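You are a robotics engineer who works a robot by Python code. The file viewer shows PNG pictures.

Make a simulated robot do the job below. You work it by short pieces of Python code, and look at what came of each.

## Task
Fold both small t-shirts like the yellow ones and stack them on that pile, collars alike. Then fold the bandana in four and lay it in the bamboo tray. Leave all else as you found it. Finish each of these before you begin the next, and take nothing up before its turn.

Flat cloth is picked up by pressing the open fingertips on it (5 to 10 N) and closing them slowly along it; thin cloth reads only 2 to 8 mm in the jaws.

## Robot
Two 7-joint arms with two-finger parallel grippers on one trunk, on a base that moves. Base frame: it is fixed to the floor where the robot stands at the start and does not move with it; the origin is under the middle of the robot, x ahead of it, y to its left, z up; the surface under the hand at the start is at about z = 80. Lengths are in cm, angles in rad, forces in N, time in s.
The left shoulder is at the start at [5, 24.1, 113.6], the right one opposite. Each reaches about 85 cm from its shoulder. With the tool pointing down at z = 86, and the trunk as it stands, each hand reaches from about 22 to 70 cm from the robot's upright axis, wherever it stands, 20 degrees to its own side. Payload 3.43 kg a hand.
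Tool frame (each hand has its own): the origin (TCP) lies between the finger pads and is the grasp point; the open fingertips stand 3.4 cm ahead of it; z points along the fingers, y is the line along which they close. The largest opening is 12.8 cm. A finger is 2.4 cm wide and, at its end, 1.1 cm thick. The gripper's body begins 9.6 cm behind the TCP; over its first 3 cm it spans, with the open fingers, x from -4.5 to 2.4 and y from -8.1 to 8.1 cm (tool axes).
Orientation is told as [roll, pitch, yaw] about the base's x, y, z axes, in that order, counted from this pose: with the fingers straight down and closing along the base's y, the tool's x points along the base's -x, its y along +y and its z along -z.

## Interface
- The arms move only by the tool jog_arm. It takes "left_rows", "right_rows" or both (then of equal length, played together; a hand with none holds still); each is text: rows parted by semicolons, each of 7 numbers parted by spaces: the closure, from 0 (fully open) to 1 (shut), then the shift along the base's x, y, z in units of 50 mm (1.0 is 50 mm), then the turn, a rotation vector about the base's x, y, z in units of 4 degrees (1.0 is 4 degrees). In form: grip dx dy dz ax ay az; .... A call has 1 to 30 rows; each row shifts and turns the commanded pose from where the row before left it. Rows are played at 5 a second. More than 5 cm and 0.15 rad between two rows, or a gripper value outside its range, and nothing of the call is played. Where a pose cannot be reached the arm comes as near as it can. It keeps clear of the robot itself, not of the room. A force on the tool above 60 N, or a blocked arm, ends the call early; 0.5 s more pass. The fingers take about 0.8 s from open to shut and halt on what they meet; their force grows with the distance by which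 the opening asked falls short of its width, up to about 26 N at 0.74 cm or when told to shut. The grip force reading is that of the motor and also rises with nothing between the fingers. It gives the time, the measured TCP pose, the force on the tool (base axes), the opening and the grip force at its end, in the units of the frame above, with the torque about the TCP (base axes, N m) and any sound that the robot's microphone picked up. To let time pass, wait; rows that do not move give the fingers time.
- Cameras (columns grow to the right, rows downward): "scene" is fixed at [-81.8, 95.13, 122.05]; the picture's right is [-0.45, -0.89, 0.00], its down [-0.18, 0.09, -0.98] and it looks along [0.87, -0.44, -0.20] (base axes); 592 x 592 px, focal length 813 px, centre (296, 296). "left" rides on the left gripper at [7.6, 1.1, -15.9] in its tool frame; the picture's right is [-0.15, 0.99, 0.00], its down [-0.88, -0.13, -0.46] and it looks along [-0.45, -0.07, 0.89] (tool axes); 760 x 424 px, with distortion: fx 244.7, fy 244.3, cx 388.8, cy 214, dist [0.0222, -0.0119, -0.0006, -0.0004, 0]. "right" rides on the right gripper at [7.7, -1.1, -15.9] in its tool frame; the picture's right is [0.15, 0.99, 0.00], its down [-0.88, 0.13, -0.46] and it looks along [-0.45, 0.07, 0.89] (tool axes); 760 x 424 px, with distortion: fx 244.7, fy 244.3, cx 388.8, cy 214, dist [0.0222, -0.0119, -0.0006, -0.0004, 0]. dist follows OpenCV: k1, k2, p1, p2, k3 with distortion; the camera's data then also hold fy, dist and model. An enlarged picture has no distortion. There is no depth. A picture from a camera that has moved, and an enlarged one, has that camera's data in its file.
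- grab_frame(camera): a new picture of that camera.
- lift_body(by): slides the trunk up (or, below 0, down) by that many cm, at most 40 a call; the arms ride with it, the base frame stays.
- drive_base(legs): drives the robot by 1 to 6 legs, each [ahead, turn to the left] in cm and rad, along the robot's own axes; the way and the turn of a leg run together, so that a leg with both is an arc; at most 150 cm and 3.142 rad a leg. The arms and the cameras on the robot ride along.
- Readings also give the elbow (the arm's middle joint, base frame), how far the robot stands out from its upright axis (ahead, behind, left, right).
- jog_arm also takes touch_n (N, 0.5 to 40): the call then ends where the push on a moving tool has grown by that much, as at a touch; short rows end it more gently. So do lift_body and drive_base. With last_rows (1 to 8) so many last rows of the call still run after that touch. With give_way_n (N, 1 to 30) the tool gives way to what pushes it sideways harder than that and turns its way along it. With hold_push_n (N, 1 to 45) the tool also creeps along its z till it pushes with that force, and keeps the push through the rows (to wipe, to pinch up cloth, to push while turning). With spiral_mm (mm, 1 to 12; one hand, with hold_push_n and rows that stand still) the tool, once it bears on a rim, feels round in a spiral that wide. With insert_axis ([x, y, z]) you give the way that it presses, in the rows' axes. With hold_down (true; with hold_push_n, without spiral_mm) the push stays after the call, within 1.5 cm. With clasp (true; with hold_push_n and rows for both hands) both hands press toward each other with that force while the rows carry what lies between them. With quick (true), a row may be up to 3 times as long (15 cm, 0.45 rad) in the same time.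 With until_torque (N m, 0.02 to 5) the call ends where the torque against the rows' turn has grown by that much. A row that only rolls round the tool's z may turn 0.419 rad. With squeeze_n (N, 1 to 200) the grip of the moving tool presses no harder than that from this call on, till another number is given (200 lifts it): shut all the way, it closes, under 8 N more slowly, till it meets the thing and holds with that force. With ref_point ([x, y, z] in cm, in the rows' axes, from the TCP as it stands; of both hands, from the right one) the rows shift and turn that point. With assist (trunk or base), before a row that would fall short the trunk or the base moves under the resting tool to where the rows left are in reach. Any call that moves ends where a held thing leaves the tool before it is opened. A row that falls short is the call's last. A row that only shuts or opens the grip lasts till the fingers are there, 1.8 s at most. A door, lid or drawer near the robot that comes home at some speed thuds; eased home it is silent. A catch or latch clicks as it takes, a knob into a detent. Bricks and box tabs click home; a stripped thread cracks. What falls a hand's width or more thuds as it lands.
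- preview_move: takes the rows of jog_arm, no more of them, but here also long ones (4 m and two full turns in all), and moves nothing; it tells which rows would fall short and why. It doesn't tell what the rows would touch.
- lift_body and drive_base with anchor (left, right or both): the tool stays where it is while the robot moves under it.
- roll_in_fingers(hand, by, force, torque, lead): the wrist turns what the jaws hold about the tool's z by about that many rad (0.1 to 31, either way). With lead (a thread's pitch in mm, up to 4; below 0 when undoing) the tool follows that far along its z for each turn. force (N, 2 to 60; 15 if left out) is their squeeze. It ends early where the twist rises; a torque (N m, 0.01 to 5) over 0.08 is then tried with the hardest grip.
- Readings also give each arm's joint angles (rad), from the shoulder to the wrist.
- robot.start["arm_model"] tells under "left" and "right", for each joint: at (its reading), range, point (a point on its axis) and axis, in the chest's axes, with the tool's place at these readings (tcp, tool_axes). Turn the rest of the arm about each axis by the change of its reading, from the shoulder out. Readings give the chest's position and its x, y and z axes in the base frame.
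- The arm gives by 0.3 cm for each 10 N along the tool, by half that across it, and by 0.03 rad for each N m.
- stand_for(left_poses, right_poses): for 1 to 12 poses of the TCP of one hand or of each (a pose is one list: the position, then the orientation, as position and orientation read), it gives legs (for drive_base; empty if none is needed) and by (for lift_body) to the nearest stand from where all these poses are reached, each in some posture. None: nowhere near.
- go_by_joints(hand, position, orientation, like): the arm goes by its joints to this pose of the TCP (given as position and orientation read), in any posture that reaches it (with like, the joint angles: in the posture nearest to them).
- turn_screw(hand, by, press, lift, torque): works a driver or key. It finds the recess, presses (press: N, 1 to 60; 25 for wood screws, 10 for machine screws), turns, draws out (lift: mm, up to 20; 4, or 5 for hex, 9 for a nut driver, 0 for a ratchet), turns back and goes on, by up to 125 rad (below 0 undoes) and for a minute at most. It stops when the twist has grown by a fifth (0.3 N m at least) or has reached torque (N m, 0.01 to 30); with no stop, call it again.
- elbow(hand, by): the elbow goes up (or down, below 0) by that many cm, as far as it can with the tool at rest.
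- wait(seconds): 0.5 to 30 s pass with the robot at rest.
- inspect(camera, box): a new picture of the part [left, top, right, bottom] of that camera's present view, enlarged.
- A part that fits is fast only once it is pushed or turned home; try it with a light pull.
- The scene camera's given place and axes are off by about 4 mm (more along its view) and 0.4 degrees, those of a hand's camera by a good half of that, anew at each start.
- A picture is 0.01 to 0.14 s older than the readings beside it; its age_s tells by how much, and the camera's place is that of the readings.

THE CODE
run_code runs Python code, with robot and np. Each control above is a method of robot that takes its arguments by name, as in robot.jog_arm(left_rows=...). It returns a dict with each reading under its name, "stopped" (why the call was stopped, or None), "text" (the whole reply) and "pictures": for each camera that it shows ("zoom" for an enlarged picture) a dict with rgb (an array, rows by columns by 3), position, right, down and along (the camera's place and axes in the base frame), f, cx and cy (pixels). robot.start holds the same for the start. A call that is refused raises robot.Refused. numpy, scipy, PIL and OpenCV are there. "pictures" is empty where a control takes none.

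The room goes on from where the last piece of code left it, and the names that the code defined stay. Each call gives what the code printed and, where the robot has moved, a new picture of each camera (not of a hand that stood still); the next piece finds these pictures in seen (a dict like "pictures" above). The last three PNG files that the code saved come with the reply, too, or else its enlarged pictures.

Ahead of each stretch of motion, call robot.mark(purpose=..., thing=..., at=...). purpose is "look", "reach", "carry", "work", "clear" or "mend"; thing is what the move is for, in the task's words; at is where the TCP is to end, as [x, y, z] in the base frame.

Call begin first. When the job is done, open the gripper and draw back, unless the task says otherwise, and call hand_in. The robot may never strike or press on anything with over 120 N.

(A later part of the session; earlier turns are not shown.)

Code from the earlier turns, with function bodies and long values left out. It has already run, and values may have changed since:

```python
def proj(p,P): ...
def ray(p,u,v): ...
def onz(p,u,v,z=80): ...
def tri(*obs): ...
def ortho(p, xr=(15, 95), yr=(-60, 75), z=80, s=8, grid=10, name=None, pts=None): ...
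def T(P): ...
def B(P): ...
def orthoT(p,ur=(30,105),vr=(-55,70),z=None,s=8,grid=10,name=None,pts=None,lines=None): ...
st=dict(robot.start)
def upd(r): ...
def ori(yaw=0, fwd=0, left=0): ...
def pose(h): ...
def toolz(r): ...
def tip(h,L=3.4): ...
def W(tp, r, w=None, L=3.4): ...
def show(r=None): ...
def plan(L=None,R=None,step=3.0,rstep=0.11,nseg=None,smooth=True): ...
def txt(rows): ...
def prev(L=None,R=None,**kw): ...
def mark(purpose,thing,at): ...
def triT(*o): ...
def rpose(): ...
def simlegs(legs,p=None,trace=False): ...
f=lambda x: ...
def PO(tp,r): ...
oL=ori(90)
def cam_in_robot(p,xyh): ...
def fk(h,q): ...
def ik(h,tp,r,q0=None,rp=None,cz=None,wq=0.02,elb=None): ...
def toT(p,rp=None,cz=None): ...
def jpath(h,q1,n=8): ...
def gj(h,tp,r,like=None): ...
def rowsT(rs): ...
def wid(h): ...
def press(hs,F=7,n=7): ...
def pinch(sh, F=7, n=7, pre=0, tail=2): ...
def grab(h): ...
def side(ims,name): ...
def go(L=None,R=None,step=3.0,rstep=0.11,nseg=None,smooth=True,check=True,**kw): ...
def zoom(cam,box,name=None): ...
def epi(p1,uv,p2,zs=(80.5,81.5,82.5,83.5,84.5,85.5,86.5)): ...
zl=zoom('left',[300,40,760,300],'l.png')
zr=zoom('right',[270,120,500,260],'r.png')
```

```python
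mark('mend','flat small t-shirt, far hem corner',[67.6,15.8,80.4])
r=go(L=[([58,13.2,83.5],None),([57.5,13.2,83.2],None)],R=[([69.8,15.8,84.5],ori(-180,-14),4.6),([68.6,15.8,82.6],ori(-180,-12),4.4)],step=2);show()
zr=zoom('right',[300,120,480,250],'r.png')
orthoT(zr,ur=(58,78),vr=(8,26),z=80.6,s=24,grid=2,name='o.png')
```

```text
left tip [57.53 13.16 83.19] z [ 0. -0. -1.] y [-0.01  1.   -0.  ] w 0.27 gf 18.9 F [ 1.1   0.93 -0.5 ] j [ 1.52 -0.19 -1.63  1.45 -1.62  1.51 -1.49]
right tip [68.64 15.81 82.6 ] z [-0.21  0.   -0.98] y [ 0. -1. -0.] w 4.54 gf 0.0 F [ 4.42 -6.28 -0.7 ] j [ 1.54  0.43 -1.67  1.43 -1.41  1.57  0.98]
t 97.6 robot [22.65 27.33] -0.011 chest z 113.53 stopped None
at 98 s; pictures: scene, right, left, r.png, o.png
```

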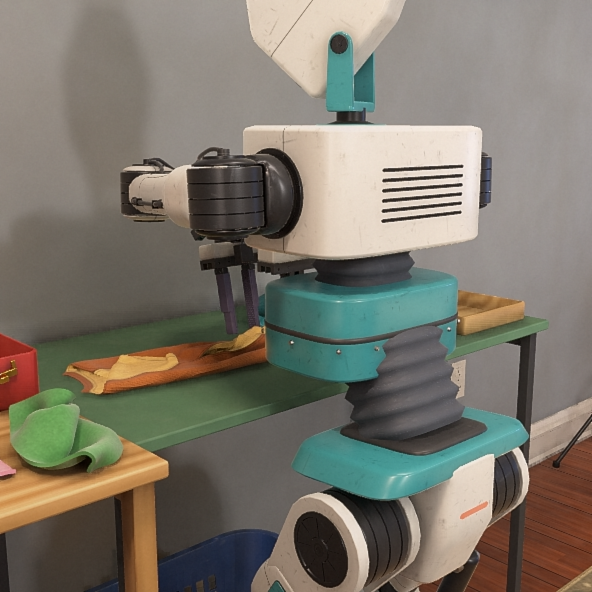

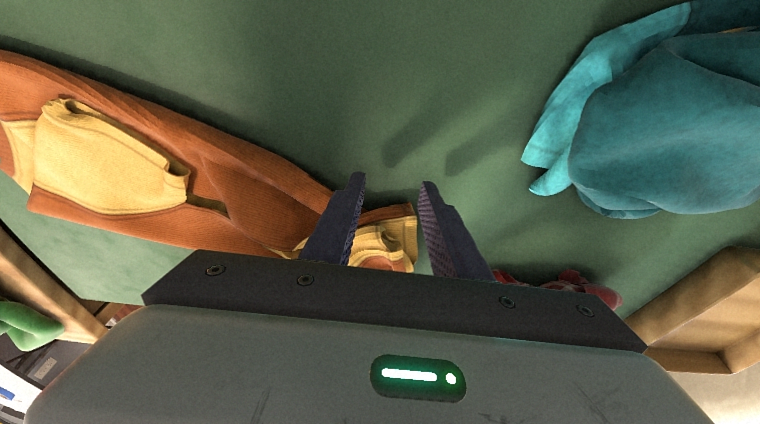

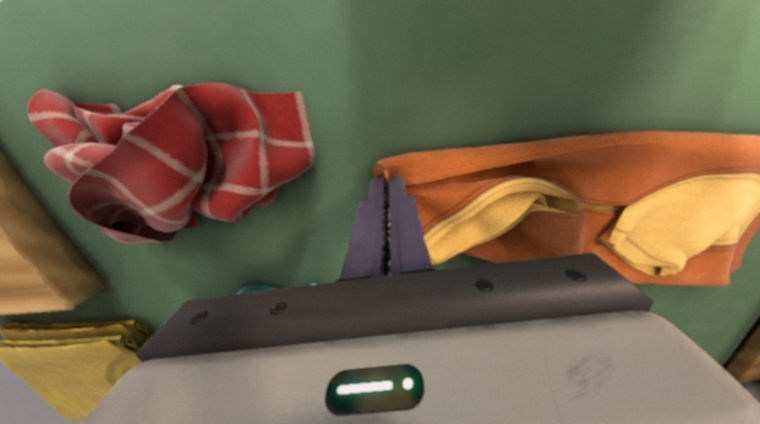

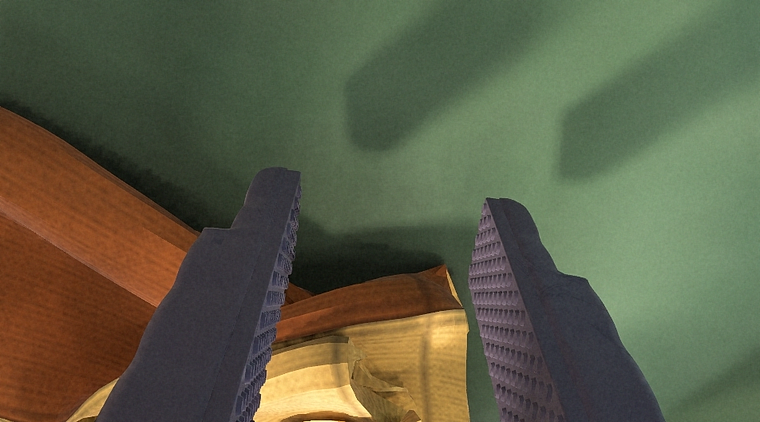

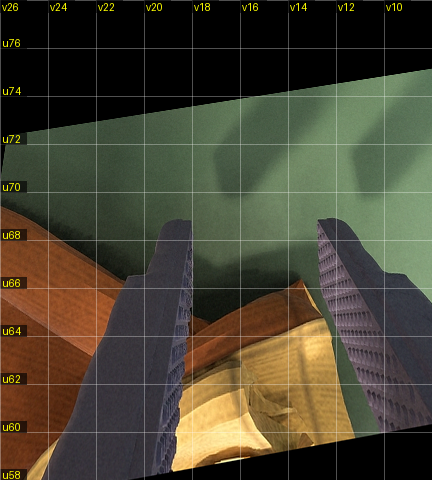

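```python
r=go(R=[([66.6,14.4,82],ori(-180,-22),4.4),([65.1,14.3,80.75],ori(-180,-22),4.4)],step=1.5)
r=pinch({'right':(0,0)},F=5,pre=4,n=7);show()
zr=zoom('right',[300,120,480,250],'r0.png')
if st['right_width']>0.15:
    r=go(L=[([58,12.8,83.2],None),([58.5,12.5,83.2],None)],R=[([68.5,13.8,83],ori(-180,-18)),([75,13,84],ori(-180,-10))],step=2);show()
```

```text
left tip [57.49 13.21 83.2 ] z [ 0. -0. -1.] y [-0.01  1.   -0.  ] w 0.27 gf 19.1 F [ 0.22  0.04 -0.9 ] j [ 1.52 -0.18 -1.63  1.45 -1.62  1.51 -1.48]
right tip [64.94 14.36 80.38] z [-0.37 -0.   -0.93] y [ 0.01 -1.   -0.  ] w 0.32 gf 26.6 F [ 5.81 -5.44  4.8 ] j [ 1.47  0.43 -1.68  1.38 -1.32  1.64  0.92]
t 103.2 robot [22.65 27.33] -0.011 chest z 113.54 stopped None
left tip [58.48 12.47 83.2 ] z [ 0. -0. -1.] y [-0.01  1.   -0.  ] w 0.25 gf 18.9 F [-0.36  0.21 -1.2 ] j [ 1.52 -0.21 -1.62  1.39 -1.62  1.51 -1.52]
right tip [75.03 12.91 83.88] z [-0.18  0.   -0.98] y [-0. -1. -0.] w 0.27 gf 26.1 F [ 3.13 -7.16 -1.8 ] j [ 1.56  0.37 -1.65  1.15 -1.42  1.61  0.77]
t 105.1 robot [22.65 27.33] -0.011 chest z 113.53 stopped None
at 105 s; pictures: scene, right, left, r0.png
```

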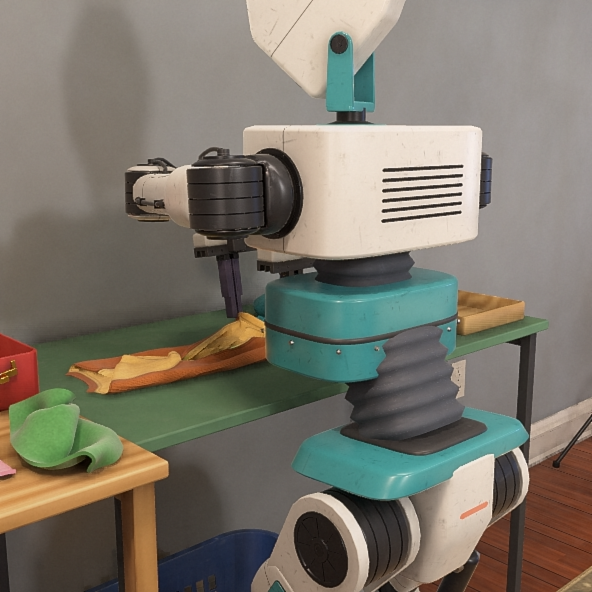

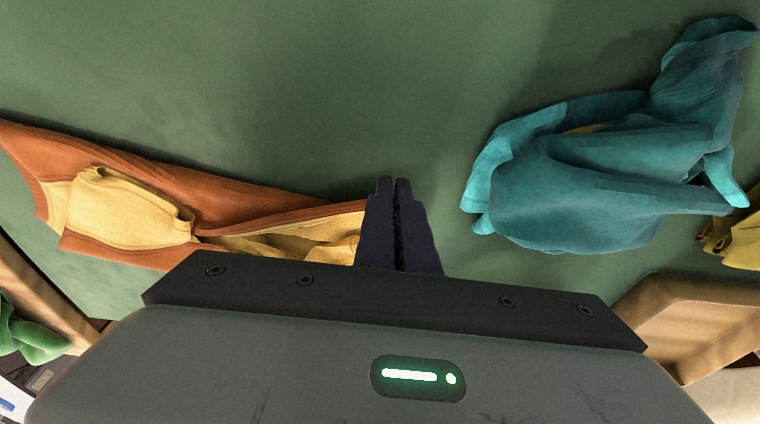

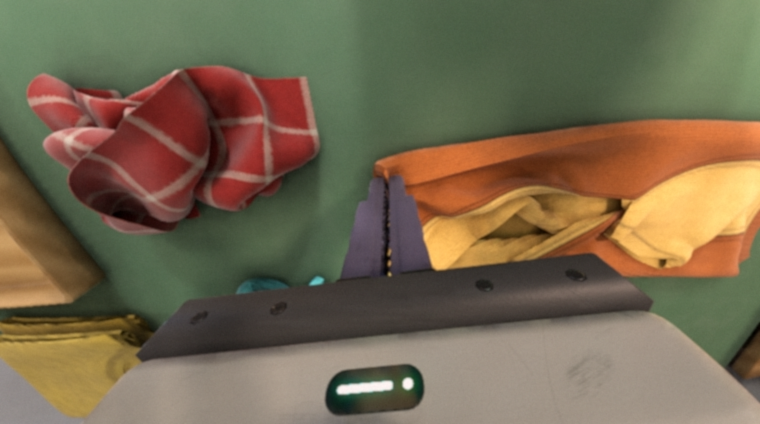

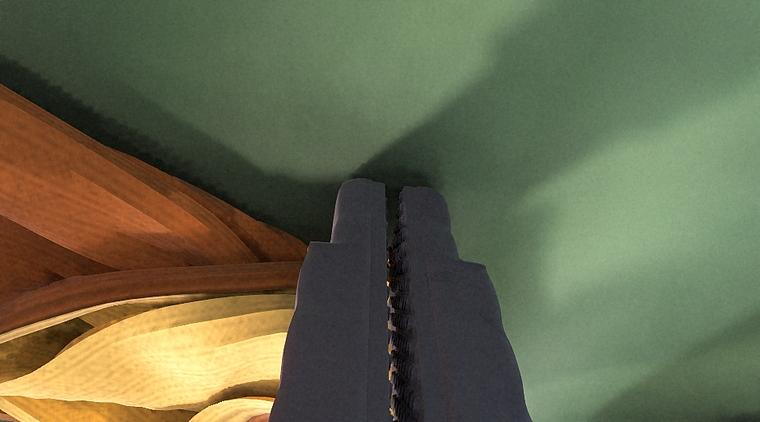

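```python
r=go(L=[([54.5,13.5,84],None)],R=[([80.5,14,84.5],ori(-180,0))],step=1.5);show()
zl=zoom('left',[360,80,760,300],'l.png')
Qs=zoom('scene',[50,270,290,420],'s.png')
```

```text
left tip [54.73 13.6  84.01] z [ 0.01 -0.   -1.  ] y [-0.01  1.   -0.  ] w 0.25 gf 18.3 F [ 5.8   1.33 -0.5 ] j [ 1.53 -0.18 -1.62  1.57 -1.62  1.52 -1.38]
right tip [80.29 14.06 84.47] z [-0.01  0.   -1.  ] y [-0. -1.  0.] w 0.27 gf 25.6 F [-2.05 -7.42 -1.7 ] j [ 1.58  0.32 -1.66  1.09 -1.52  1.51  0.76]
t 106.6 robot [22.65 27.33] -0.011 chest z 113.53 stopped None
at 107 s; pictures: scene, right, left, l.png, s.png
```

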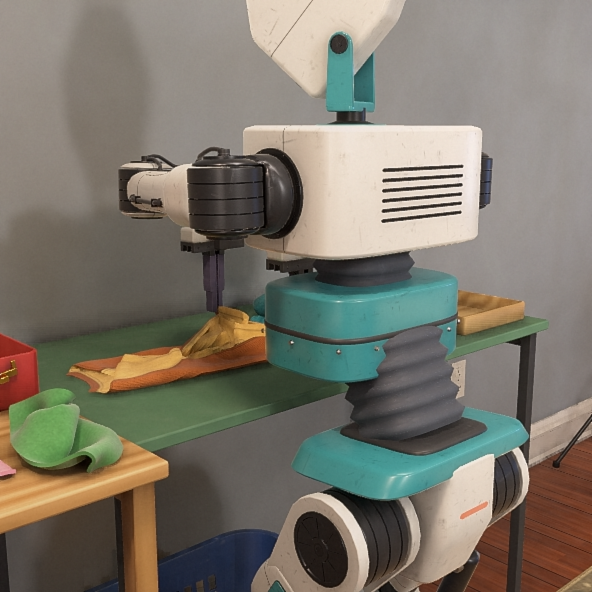

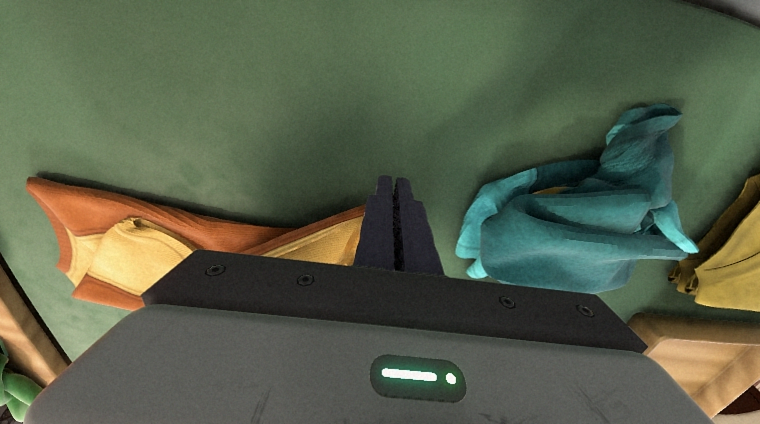

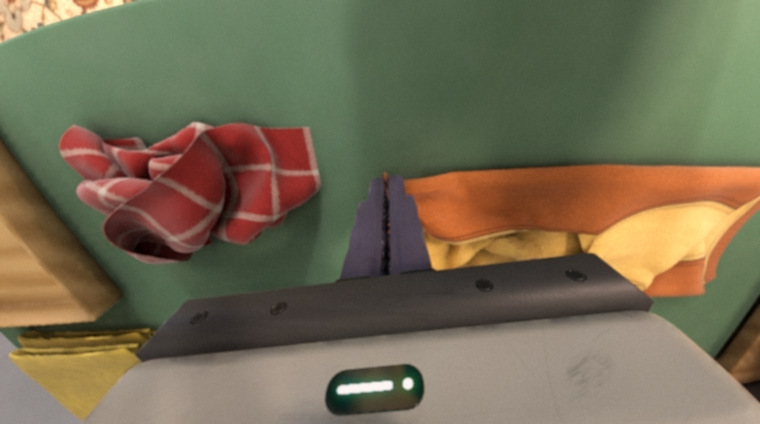

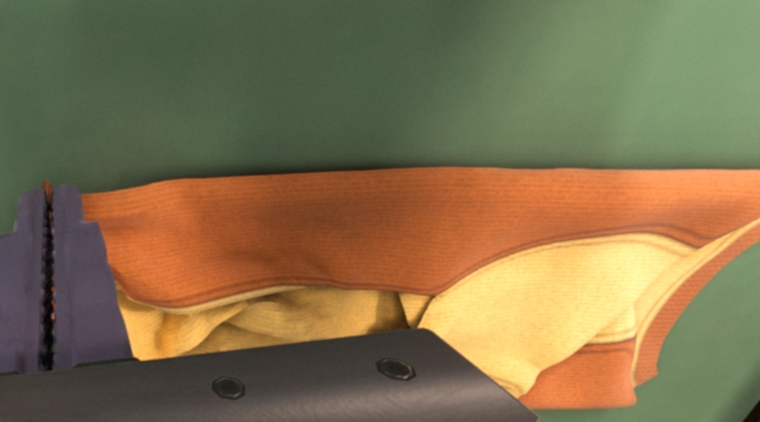

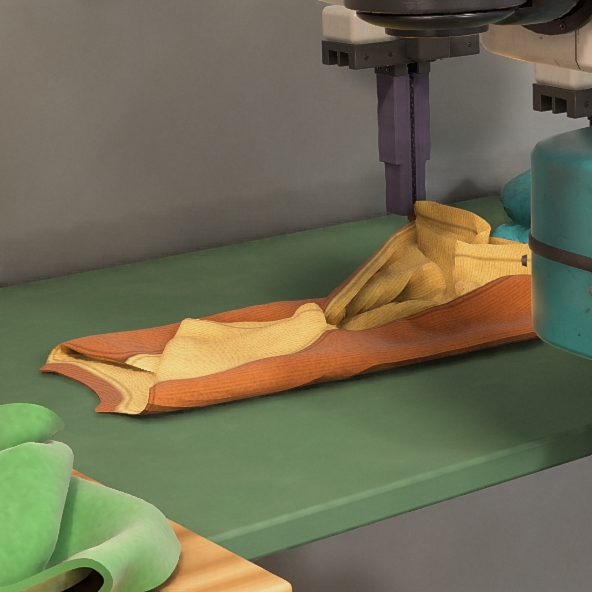

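```python
mark('mend','flat small t-shirt, near hem corner',[60,15,89])
r=go(L=[([55.2,13.2,82],None,0),([55.2,13.0,82.2],None,2.6),([55.5,13,87],None,3),([60,16,90],None,7)],R=[([80.3,13.6,82.3],None),(None,None),(None,None),(None,None)],nseg=[2,3,2,2]);show()
zl=zoom('left',[300,60,600,270],'l.png')
Qs=zoom('scene',[150,280,290,400],'s.png')
```

```text
left tip [59.82 15.92 90.  ] z [ 0.   -0.01 -1.  ] y [-0.    1.   -0.01] w 7.03 gf 0.0 F [-0.94 -0.35 -1.2 ] j [ 1.62 -0.09 -1.52  1.49 -1.52  1.62 -1.55]
right tip [80.45 13.54 82.34] z [ 0.  0. -1.] y [-0. -1.  0.] w 0.27 gf 26.3 F [ 3.28 -6.26 -1.3 ] j [ 1.54  0.33 -1.67  1.09 -1.54  1.46  0.75]
t 109.6 robot [22.65 27.33] -0.011 chest z 113.53 stopped None
at 110 s; pictures: scene, right, left, l.png, s.png
```

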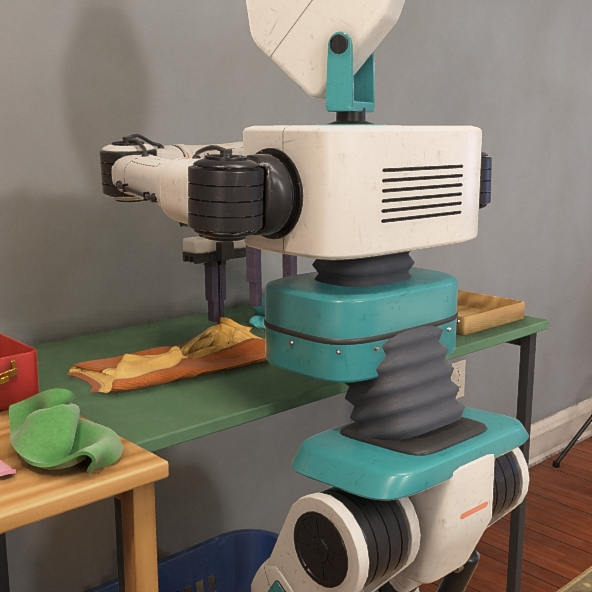

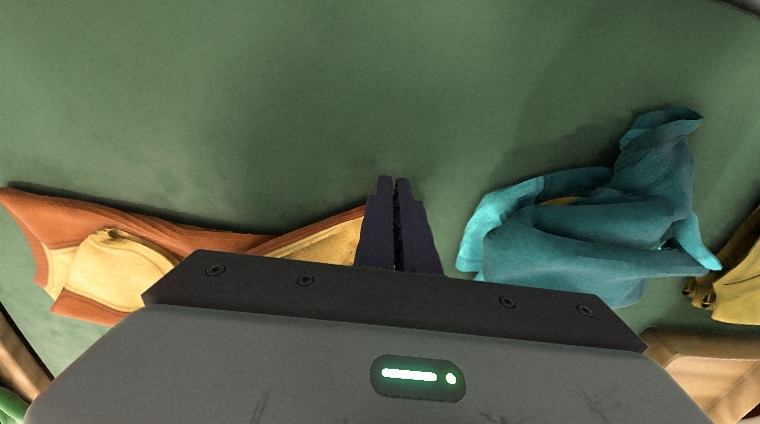

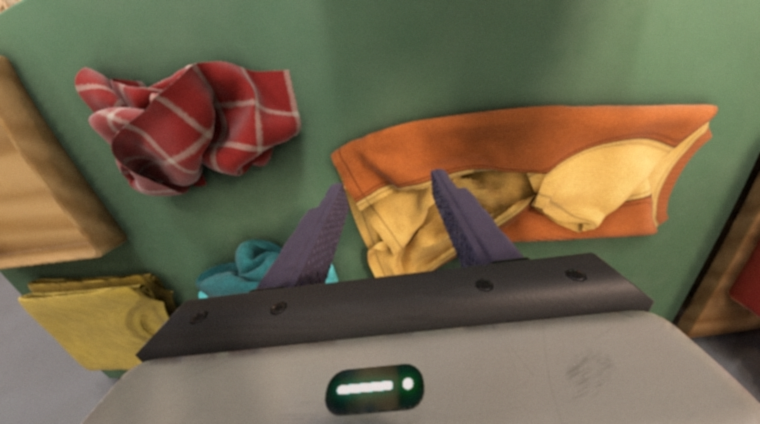

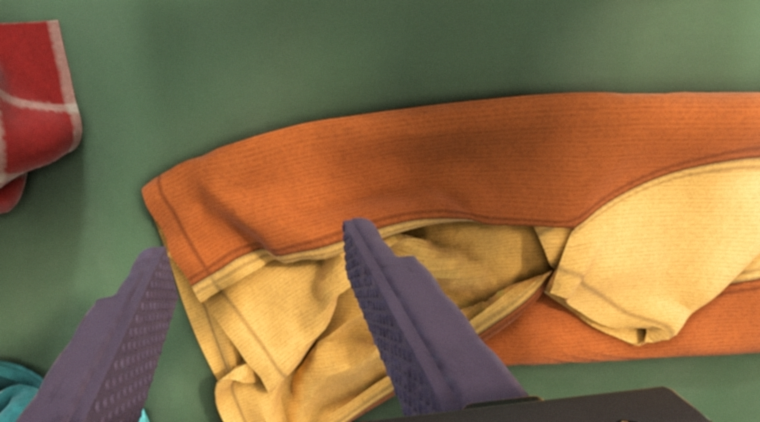

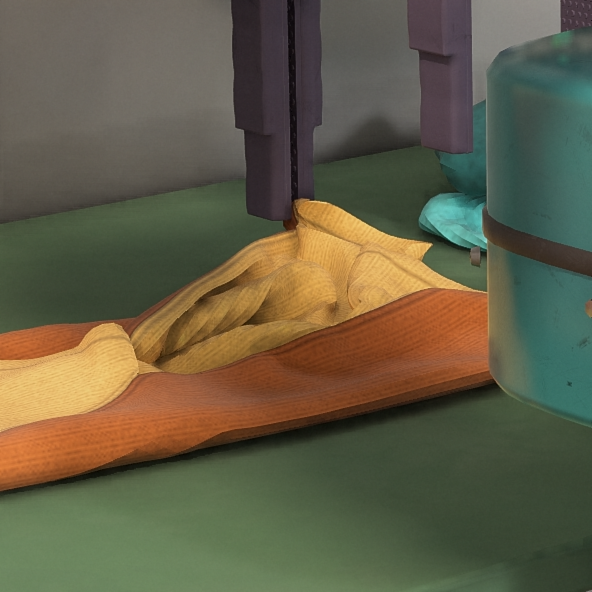

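```python
epi(zl,(280,256),Qs,zs=(81,82,83,84));epi(zl,(200,293),Qs,zs=(81,82,83,84));epi(zl,(143,188),Qs,zs=(80.5,81.5))
orthoT(zl,ur=(50,80),vr=(6,46),z=82,s=20,grid=5,name='o.png')
```

```text
z 81 [63.13 16.73] [456. 327.]
  z 82 [62.74 16.75] [461. 308.]
  z 83 [62.35 16.76] [466. 288.]
  z 84 [61.96 16.78] [471. 268.]
  z 81 [64.89 11.38] [519. 299.]
  z 82 [64.44 11.59] [522. 281.]
  z 83 [63.98 11.79] [525. 263.]
  z 84 [63.53 12.  ] [528. 244.]
  z 80.5 [57.97  9.33] [653. 331.]
  z 81.5 [57.76  9.6 ] [651. 311.]
at 110 s; pictures: o.png
```

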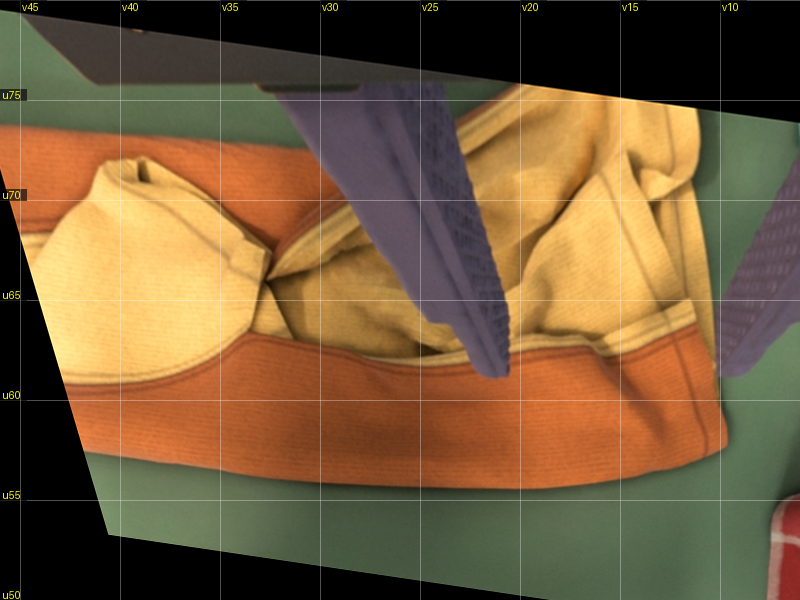

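```python
mark('mend','flat small t-shirt, near hem corner',[62.5,13.4,81.7])
r=go(L=[([62.6,13.6,86],ori(78),3.4),([63.0,13.4,81.7],ori(78),3.4)],step=2,rstep=0.14)
zl=zoom('left',[300,110,480,240],'l0.png')
r=pinch({'left':(-0.5,0)},F=None,n=5);show()
if st['left_width']>0.15:
    r=go(L=[([60.5,13.4,85],ori(82)),([55,13.4,85.5],ori(88))],step=2);show()
    zl=zoom('left',[140,60,500,270],'l.png')
    Qs=zoom('scene',[50,270,290,420],'s.png')
```

```text
left tip [62.48 13.39 81.71] z [-0. -0. -1.] y [-0.98  0.2   0.  ] w 0.19 gf 26.7 F [ 0.55 -2.04 -0.1 ] j [ 1.51 -0.2  -1.66  1.27 -1.61  1.48 -0.3 ]
right tip [80.45 13.56 82.34] z [ 0.  0. -1.] y [-0. -1.  0.] w 0.27 gf 26.3 F [ 3.84 -6.84 -1.5 ] j [ 1.54  0.33 -1.67  1.09 -1.54  1.46  0.75]
t 115.1 robot [22.65 27.33] -0.011 chest z 113.53 stopped None
left tip [54.98 13.42 85.53] z [-0.  0. -1.] y [-1.    0.03  0.  ] w 0.19 gf 26.0 F [ 1.48 -3.14 -0.2 ] j [ 1.57 -0.19 -1.61  1.54 -1.56  1.54  0.13]
right tip [80.45 13.56 82.34] z [ 0.  0. -1.] y [-0. -1.  0.] w 0.27 gf 26.6 F [ 3.68 -5.96 -0.9 ] j [ 1.54  0.33 -1.67  1.09 -1.54  1.46  0.75]
t 116.7 robot [22.65 27.33] -0.011 chest z 113.53 stopped None
at 117 s; pictures: scene, left, l0.png, l.png, s.png
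```

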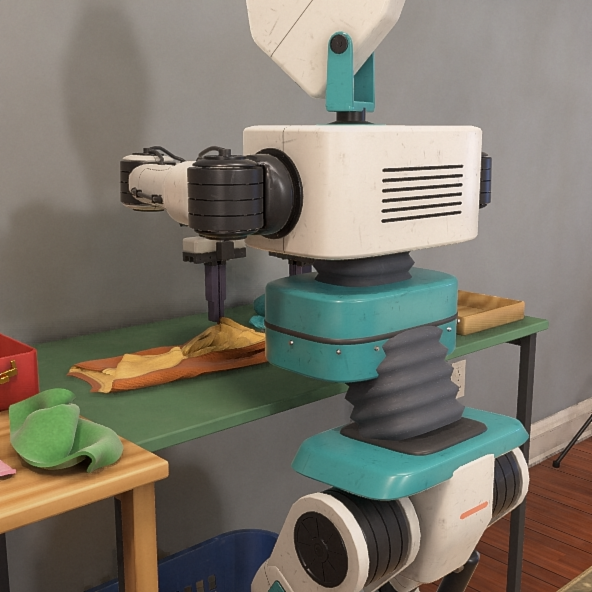

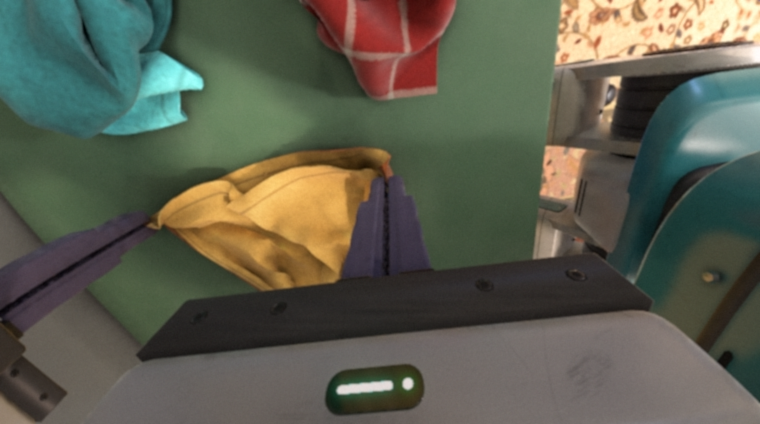

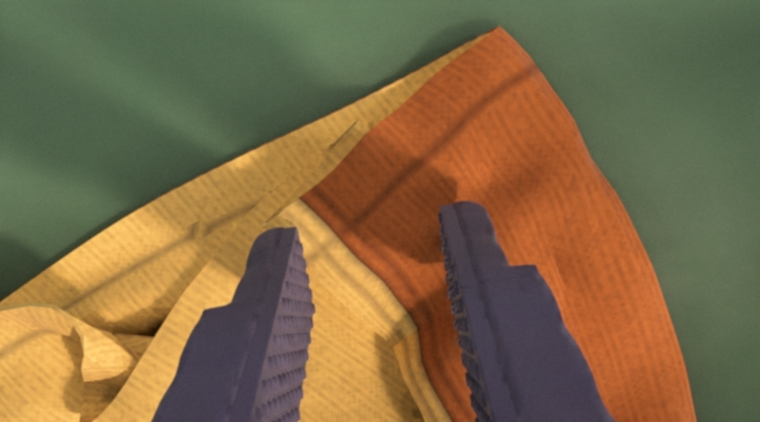

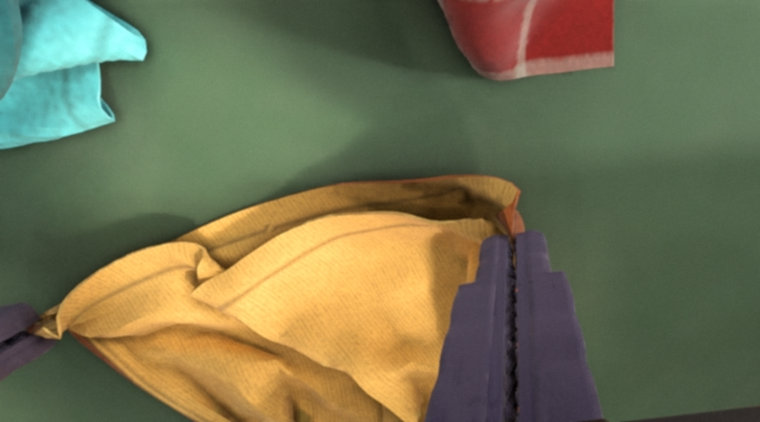

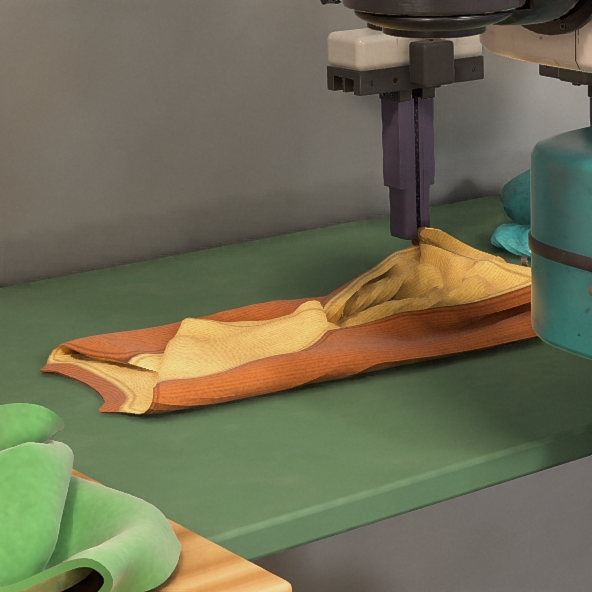

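```python
r=go(L=[([49.6,13.4,84.5],oL)],R=[([80.5,13.0,84.5],None)],step=1.3);show()
zl=zoom('left',[100,100,460,290],'l.png')
Qs=zoom('scene',[50,270,290,420],'s.png')
```

```text
left tip [49.7  13.38 84.47] z [-0. -0. -1.] y [-1.  0.  0.] w 0.19 gf 25.9 F [ 1.78 -1.77 -0.7 ] j [ 1.56 -0.22 -1.63  1.68 -1.59  1.51  0.33]
right tip [80.46 12.99 84.48] z [ 0.  0. -1.] y [-0. -1. -0.] w 0.27 gf 25.9 F [ 3.61 -6.57 -0.9 ] j [ 1.58  0.35 -1.66  1.11 -1.53  1.5   0.75]
t 118.2 robot [22.65 27.33] -0.011 chest z 113.53 stopped None
at 118 s; pictures: scene, right, left, l.png, s.png
```

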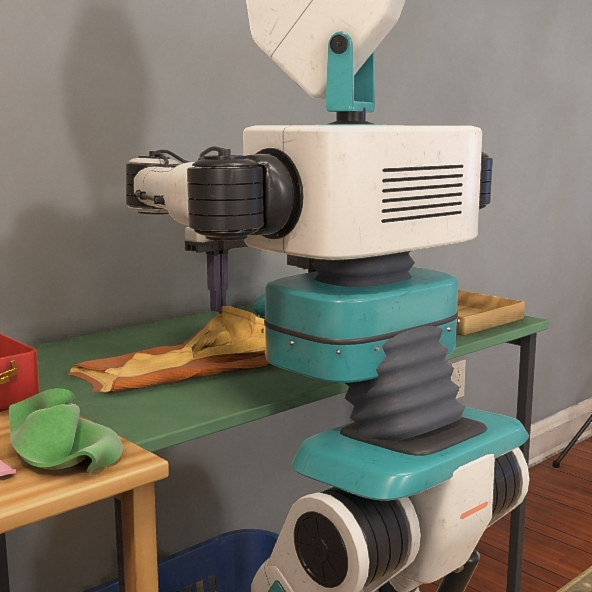

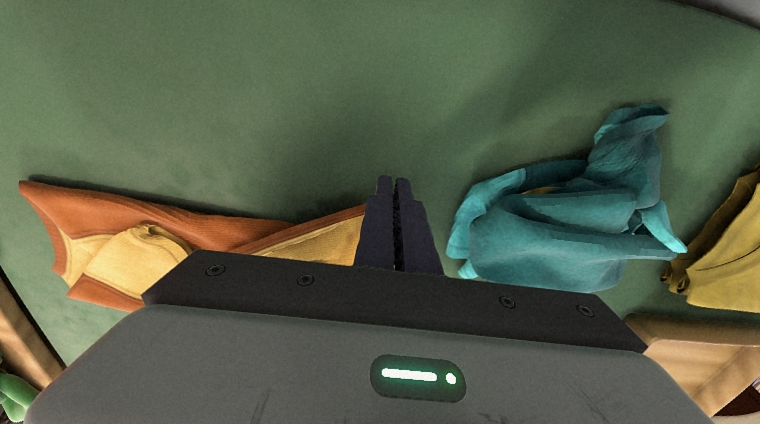

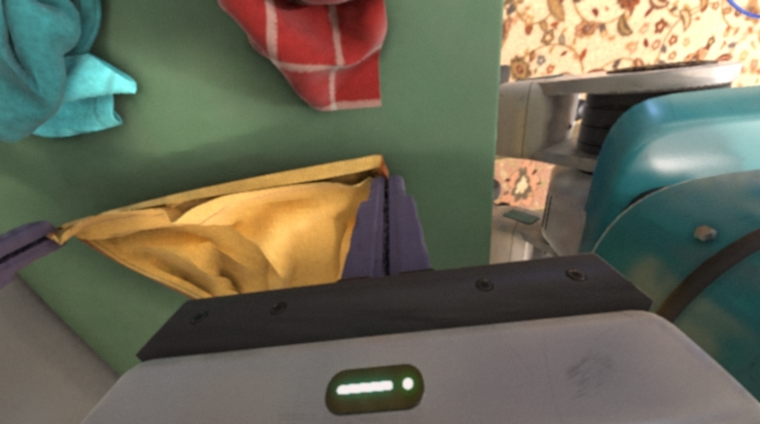

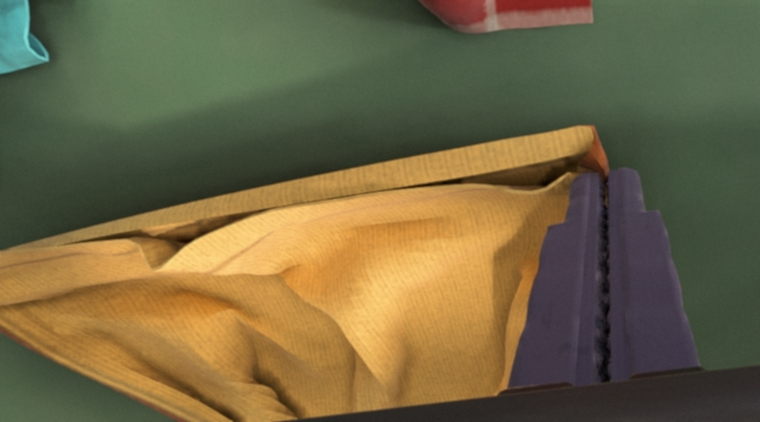

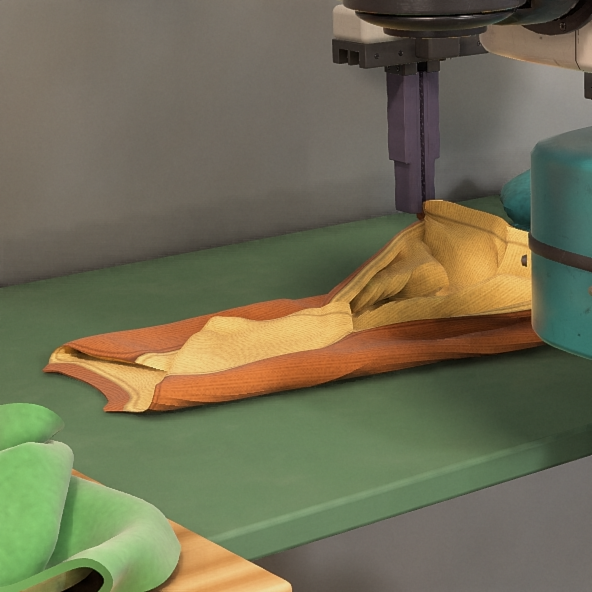

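```python
mark('mend','flat small t-shirt, near side fold',[62.3,12.4,82])
r=go(L=[([49.4,12.6,81.2],oL),([51.2,12.5,84.2],oL),([56.2,12.4,86],oL),([60.3,12.4,84.6],ori(90,-3)),([62.2,12.4,82.2],ori(90,-5))],
     R=[([80.6,12.2,81.3],None),(None,None),(None,None),(None,None),(None,None)],step=1.7);show()
zl=zoom('left',[140,100,500,290],'l.png')
Qs=zoom('scene',[50,270,290,420],'s.png')
```

```text
left tip [62.2  12.36 82.18] z [-0.08 -0.   -1.  ] y [-1.    0.    0.08] w 0.19 gf 26.0 F [-1.62 -2.34  0.3 ] j [ 1.5  -0.25 -1.63  1.15 -1.54  1.51 -0.18]
right tip [80.63 12.19 81.28] z [ 0.  0. -1.] y [-0. -1.  0.] w 0.27 gf 25.7 F [ 2.67 -5.88 -0.2 ] j [ 1.52  0.36 -1.67  1.09 -1.55  1.45  0.73]
t 121.6 robot [22.65 27.33] -0.011 chest z 113.53 stopped None
at 122 s; pictures: scene, right, left, l.png, s.png
```

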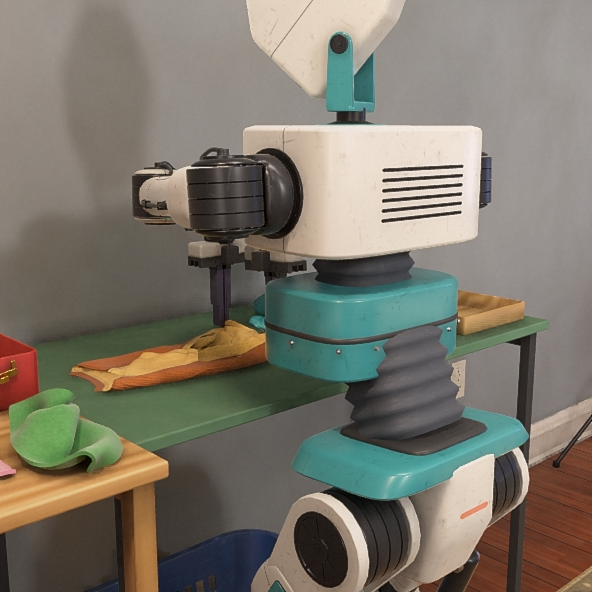

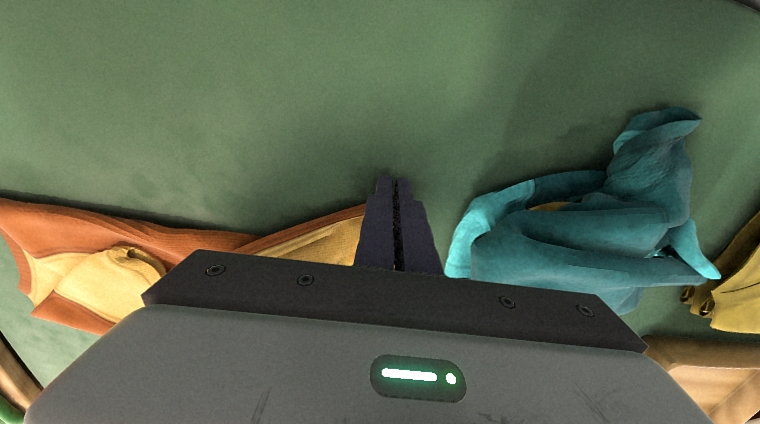

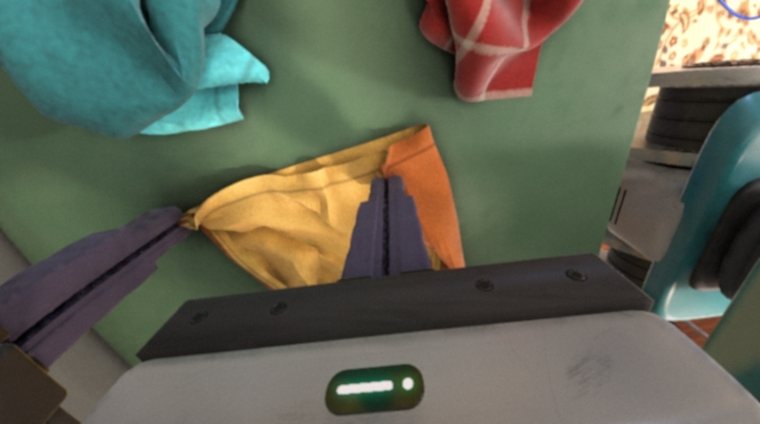

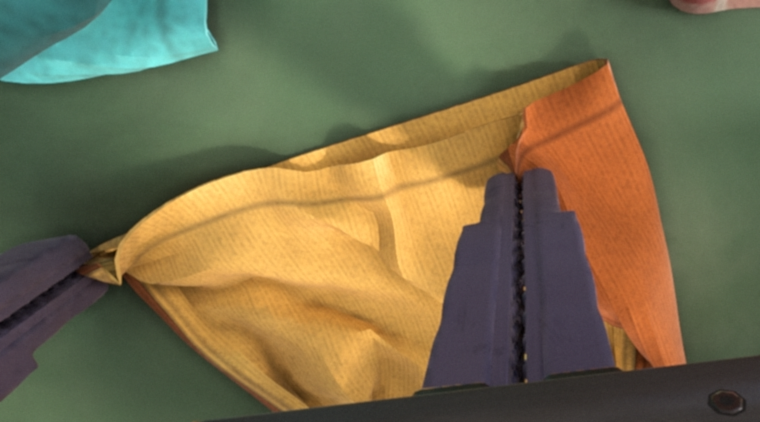

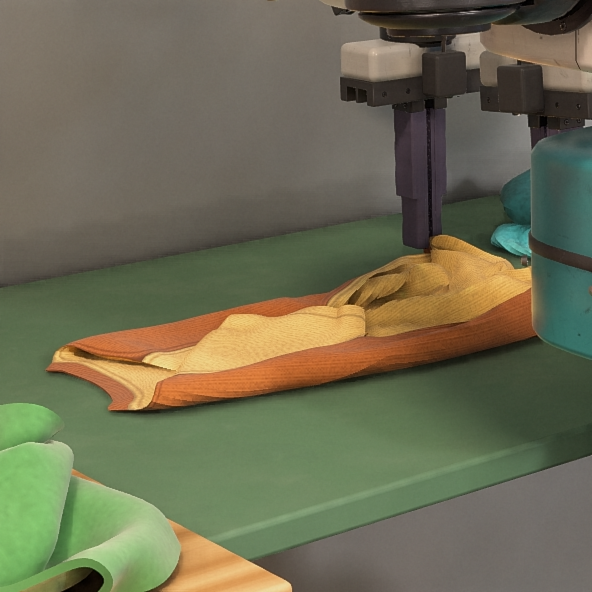

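```python
mark('clear','flat small t-shirt, near side fold',[60,34,99])
r=go(L=[([62.8,12.4,82.3],None,2.2),([64.3,12.4,82.6],ori(90,0),2.2),([62.5,15,90],ori(80),4),([62,34,99],ori(10),9)],nseg=[3,2,0,0],rstep=0.14);show()
Ql=zoom('left',[170,40,560,280],'l.png')
orthoT(Ql,ur=(48,86),vr=(4,60),z=81.2,s=16,grid=5,name='o.png')
```

```text
left tip [61.97 34.05 99.06] z [ 0.    0.01 -1.  ] y [-0.17  0.98  0.01] w 8.97 gf 0.1 F [-0.08 -2.06 -0.9 ] j [ 1.78  0.45 -1.41  1.84 -1.32  1.77 -1.53]
right tip [80.63 12.17 81.26] z [ 0.  0. -1.] y [-0. -1.  0.] w 0.27 gf 26.0 F [ 3.75 -5.36  0.6 ] j [ 1.52  0.36 -1.67  1.09 -1.55  1.45  0.73]
t 125.7 robot [22.65 27.33] -0.011 chest z 113.52 stopped None
at 126 s; pictures: scene, left, l.png, o.png
```

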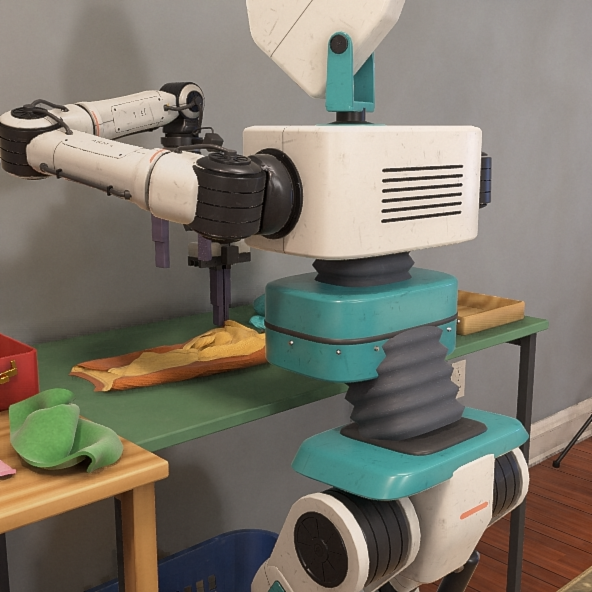

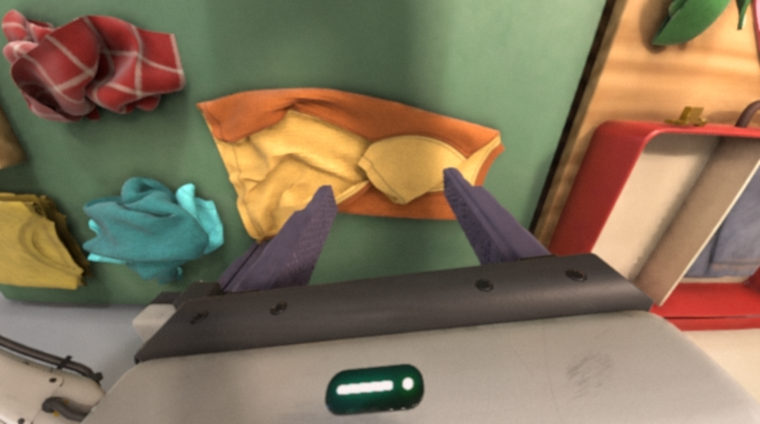

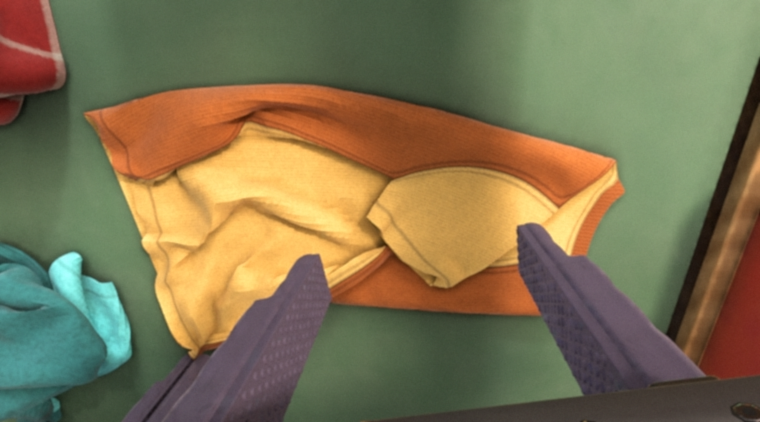

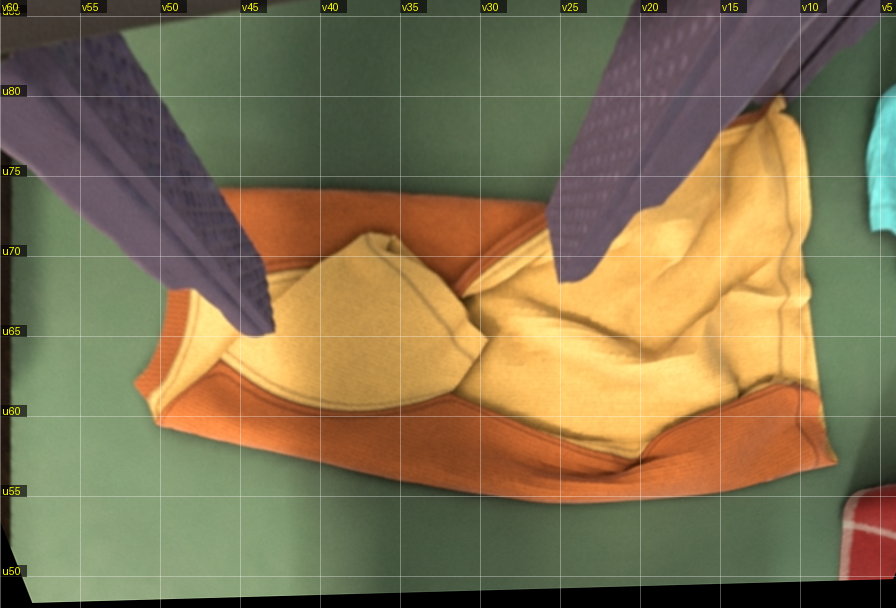

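```python
mark('mend','flat small t-shirt, far side fold',[68.2,9.6,82.2])
r=go(R=[([79,11.2,84.5],ori(-140)),([74.5,10.2,86],ori(-90)),([70.3,9.6,84.8],ori(-45)),([68.0,9.4,82.3],ori(-10))],step=1.7,rstep=0.14);show()
Ql=zoom('left',[170,40,560,280],'l.png')
orthoT(Ql,ur=(48,86),vr=(4,60),z=81.2,s=16,grid=5,name='o.png')
```

```text
left tip [61.97 34.02 99.05] z [ 0.    0.01 -1.  ] y [-0.18  0.98  0.01] w 8.97 gf 0.0 F [-0.07  0.12 -0.3 ] j [ 1.78  0.45 -1.41  1.84 -1.32  1.77 -1.52]
right tip [67.98  9.47 82.3 ] z [ 0.  0. -1.] y [0.18 0.98 0.  ] w 0.25 gf 26.2 F [ 0.71 -1.14  0.1 ] j [ 1.55  0.71 -1.68  1.79 -1.61  1.45 -1.89]
t 130.7 robot [22.65 27.33] -0.011 chest z 113.53 stopped None
at 131 s; pictures: scene, right, l.png, o.png
```

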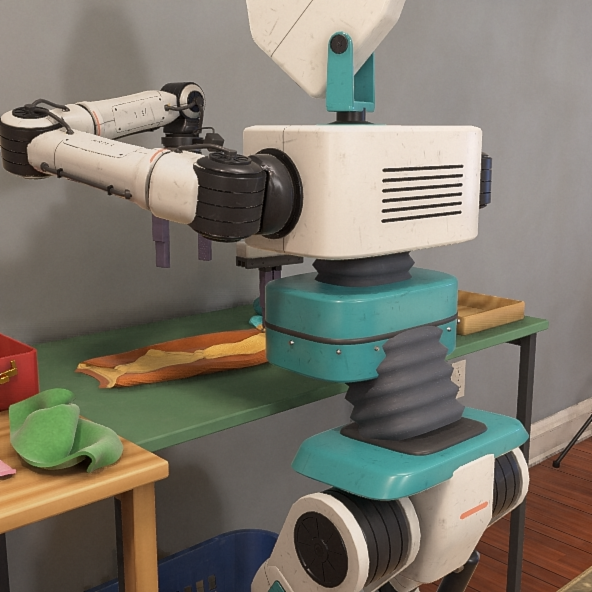

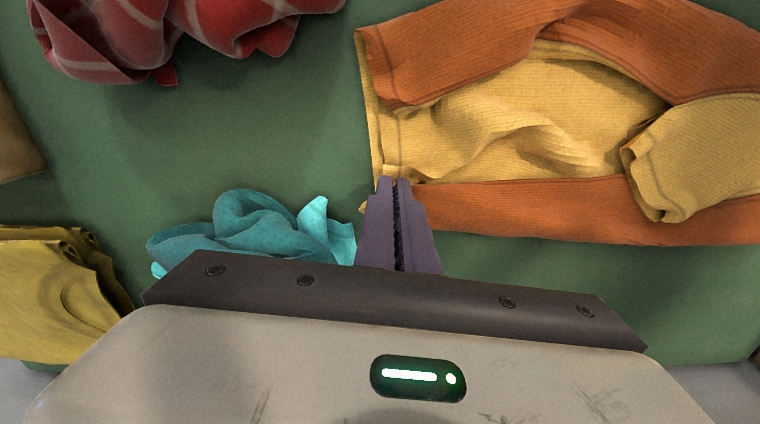

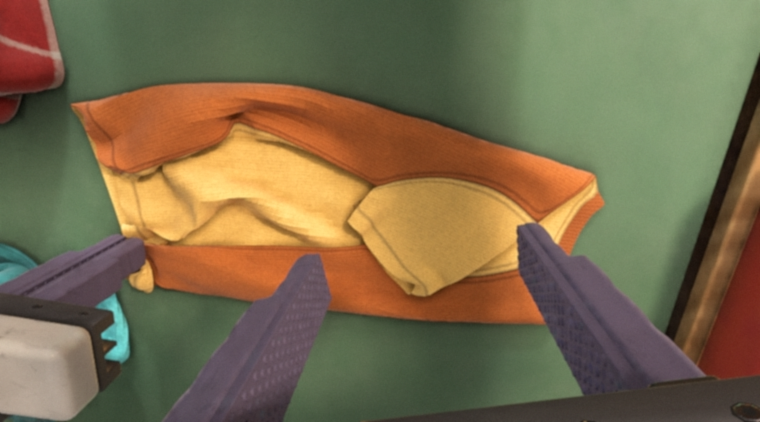

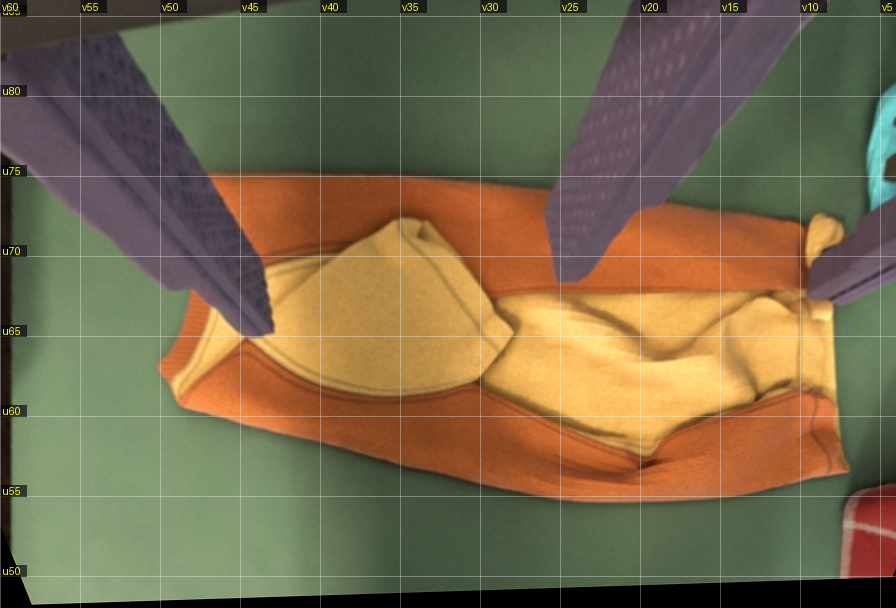

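```python
print(triT((seen['right'],536,38),(Ql,236,123)),triT((seen['right'],668,105),(Ql,372,186)),triT((seen['right'],420,106),(Ql,140,172)))
mark('clear','flat small t-shirt, far side fold',[60,19.5,88])
r=go(R=[([69.2,9.7,82.0],None,0),([69.2,9.3,82.2],None,2.0),([68.6,9.0,84],None,2.4),([64,14,88.5],ori(-45),3.4),([57.6,19.5,87],ori(-90),3.4)],nseg=[1,3,1,0,0],rstep=0.14);show()
zr=zoom('right',[250,0,600,270],'r.png')
```

```text
(array([57.49, 19.62, 81.64]), [0.06, 0.06]) (array([61.91, 30.15, 82.01]), [0.0, 0.0]) (array([61.29, 11.85, 82.75]), [0.11, 0.11])
left tip [61.97 34.05 99.03] z [ 0.    0.01 -1.  ] y [-0.18  0.98  0.01] w 8.97 gf 0.0 F [-0.46 -0.49  0.1 ] j [ 1.78  0.45 -1.41  1.83 -1.32  1.77 -1.52]
right tip [57.61 19.42 87.01] z [-0. -0. -1.] y [ 1.   -0.01 -0.  ] w 3.51 gf 0.0 F [ 3.02 -4.31 -0.5 ] j [ 1.68  0.5  -1.66  2.08 -1.5   1.5  -0.01]
t 139.1 robot [22.65 27.33] -0.011 chest z 113.32 stopped None
at 139 s; pictures: scene, right, r.png
```

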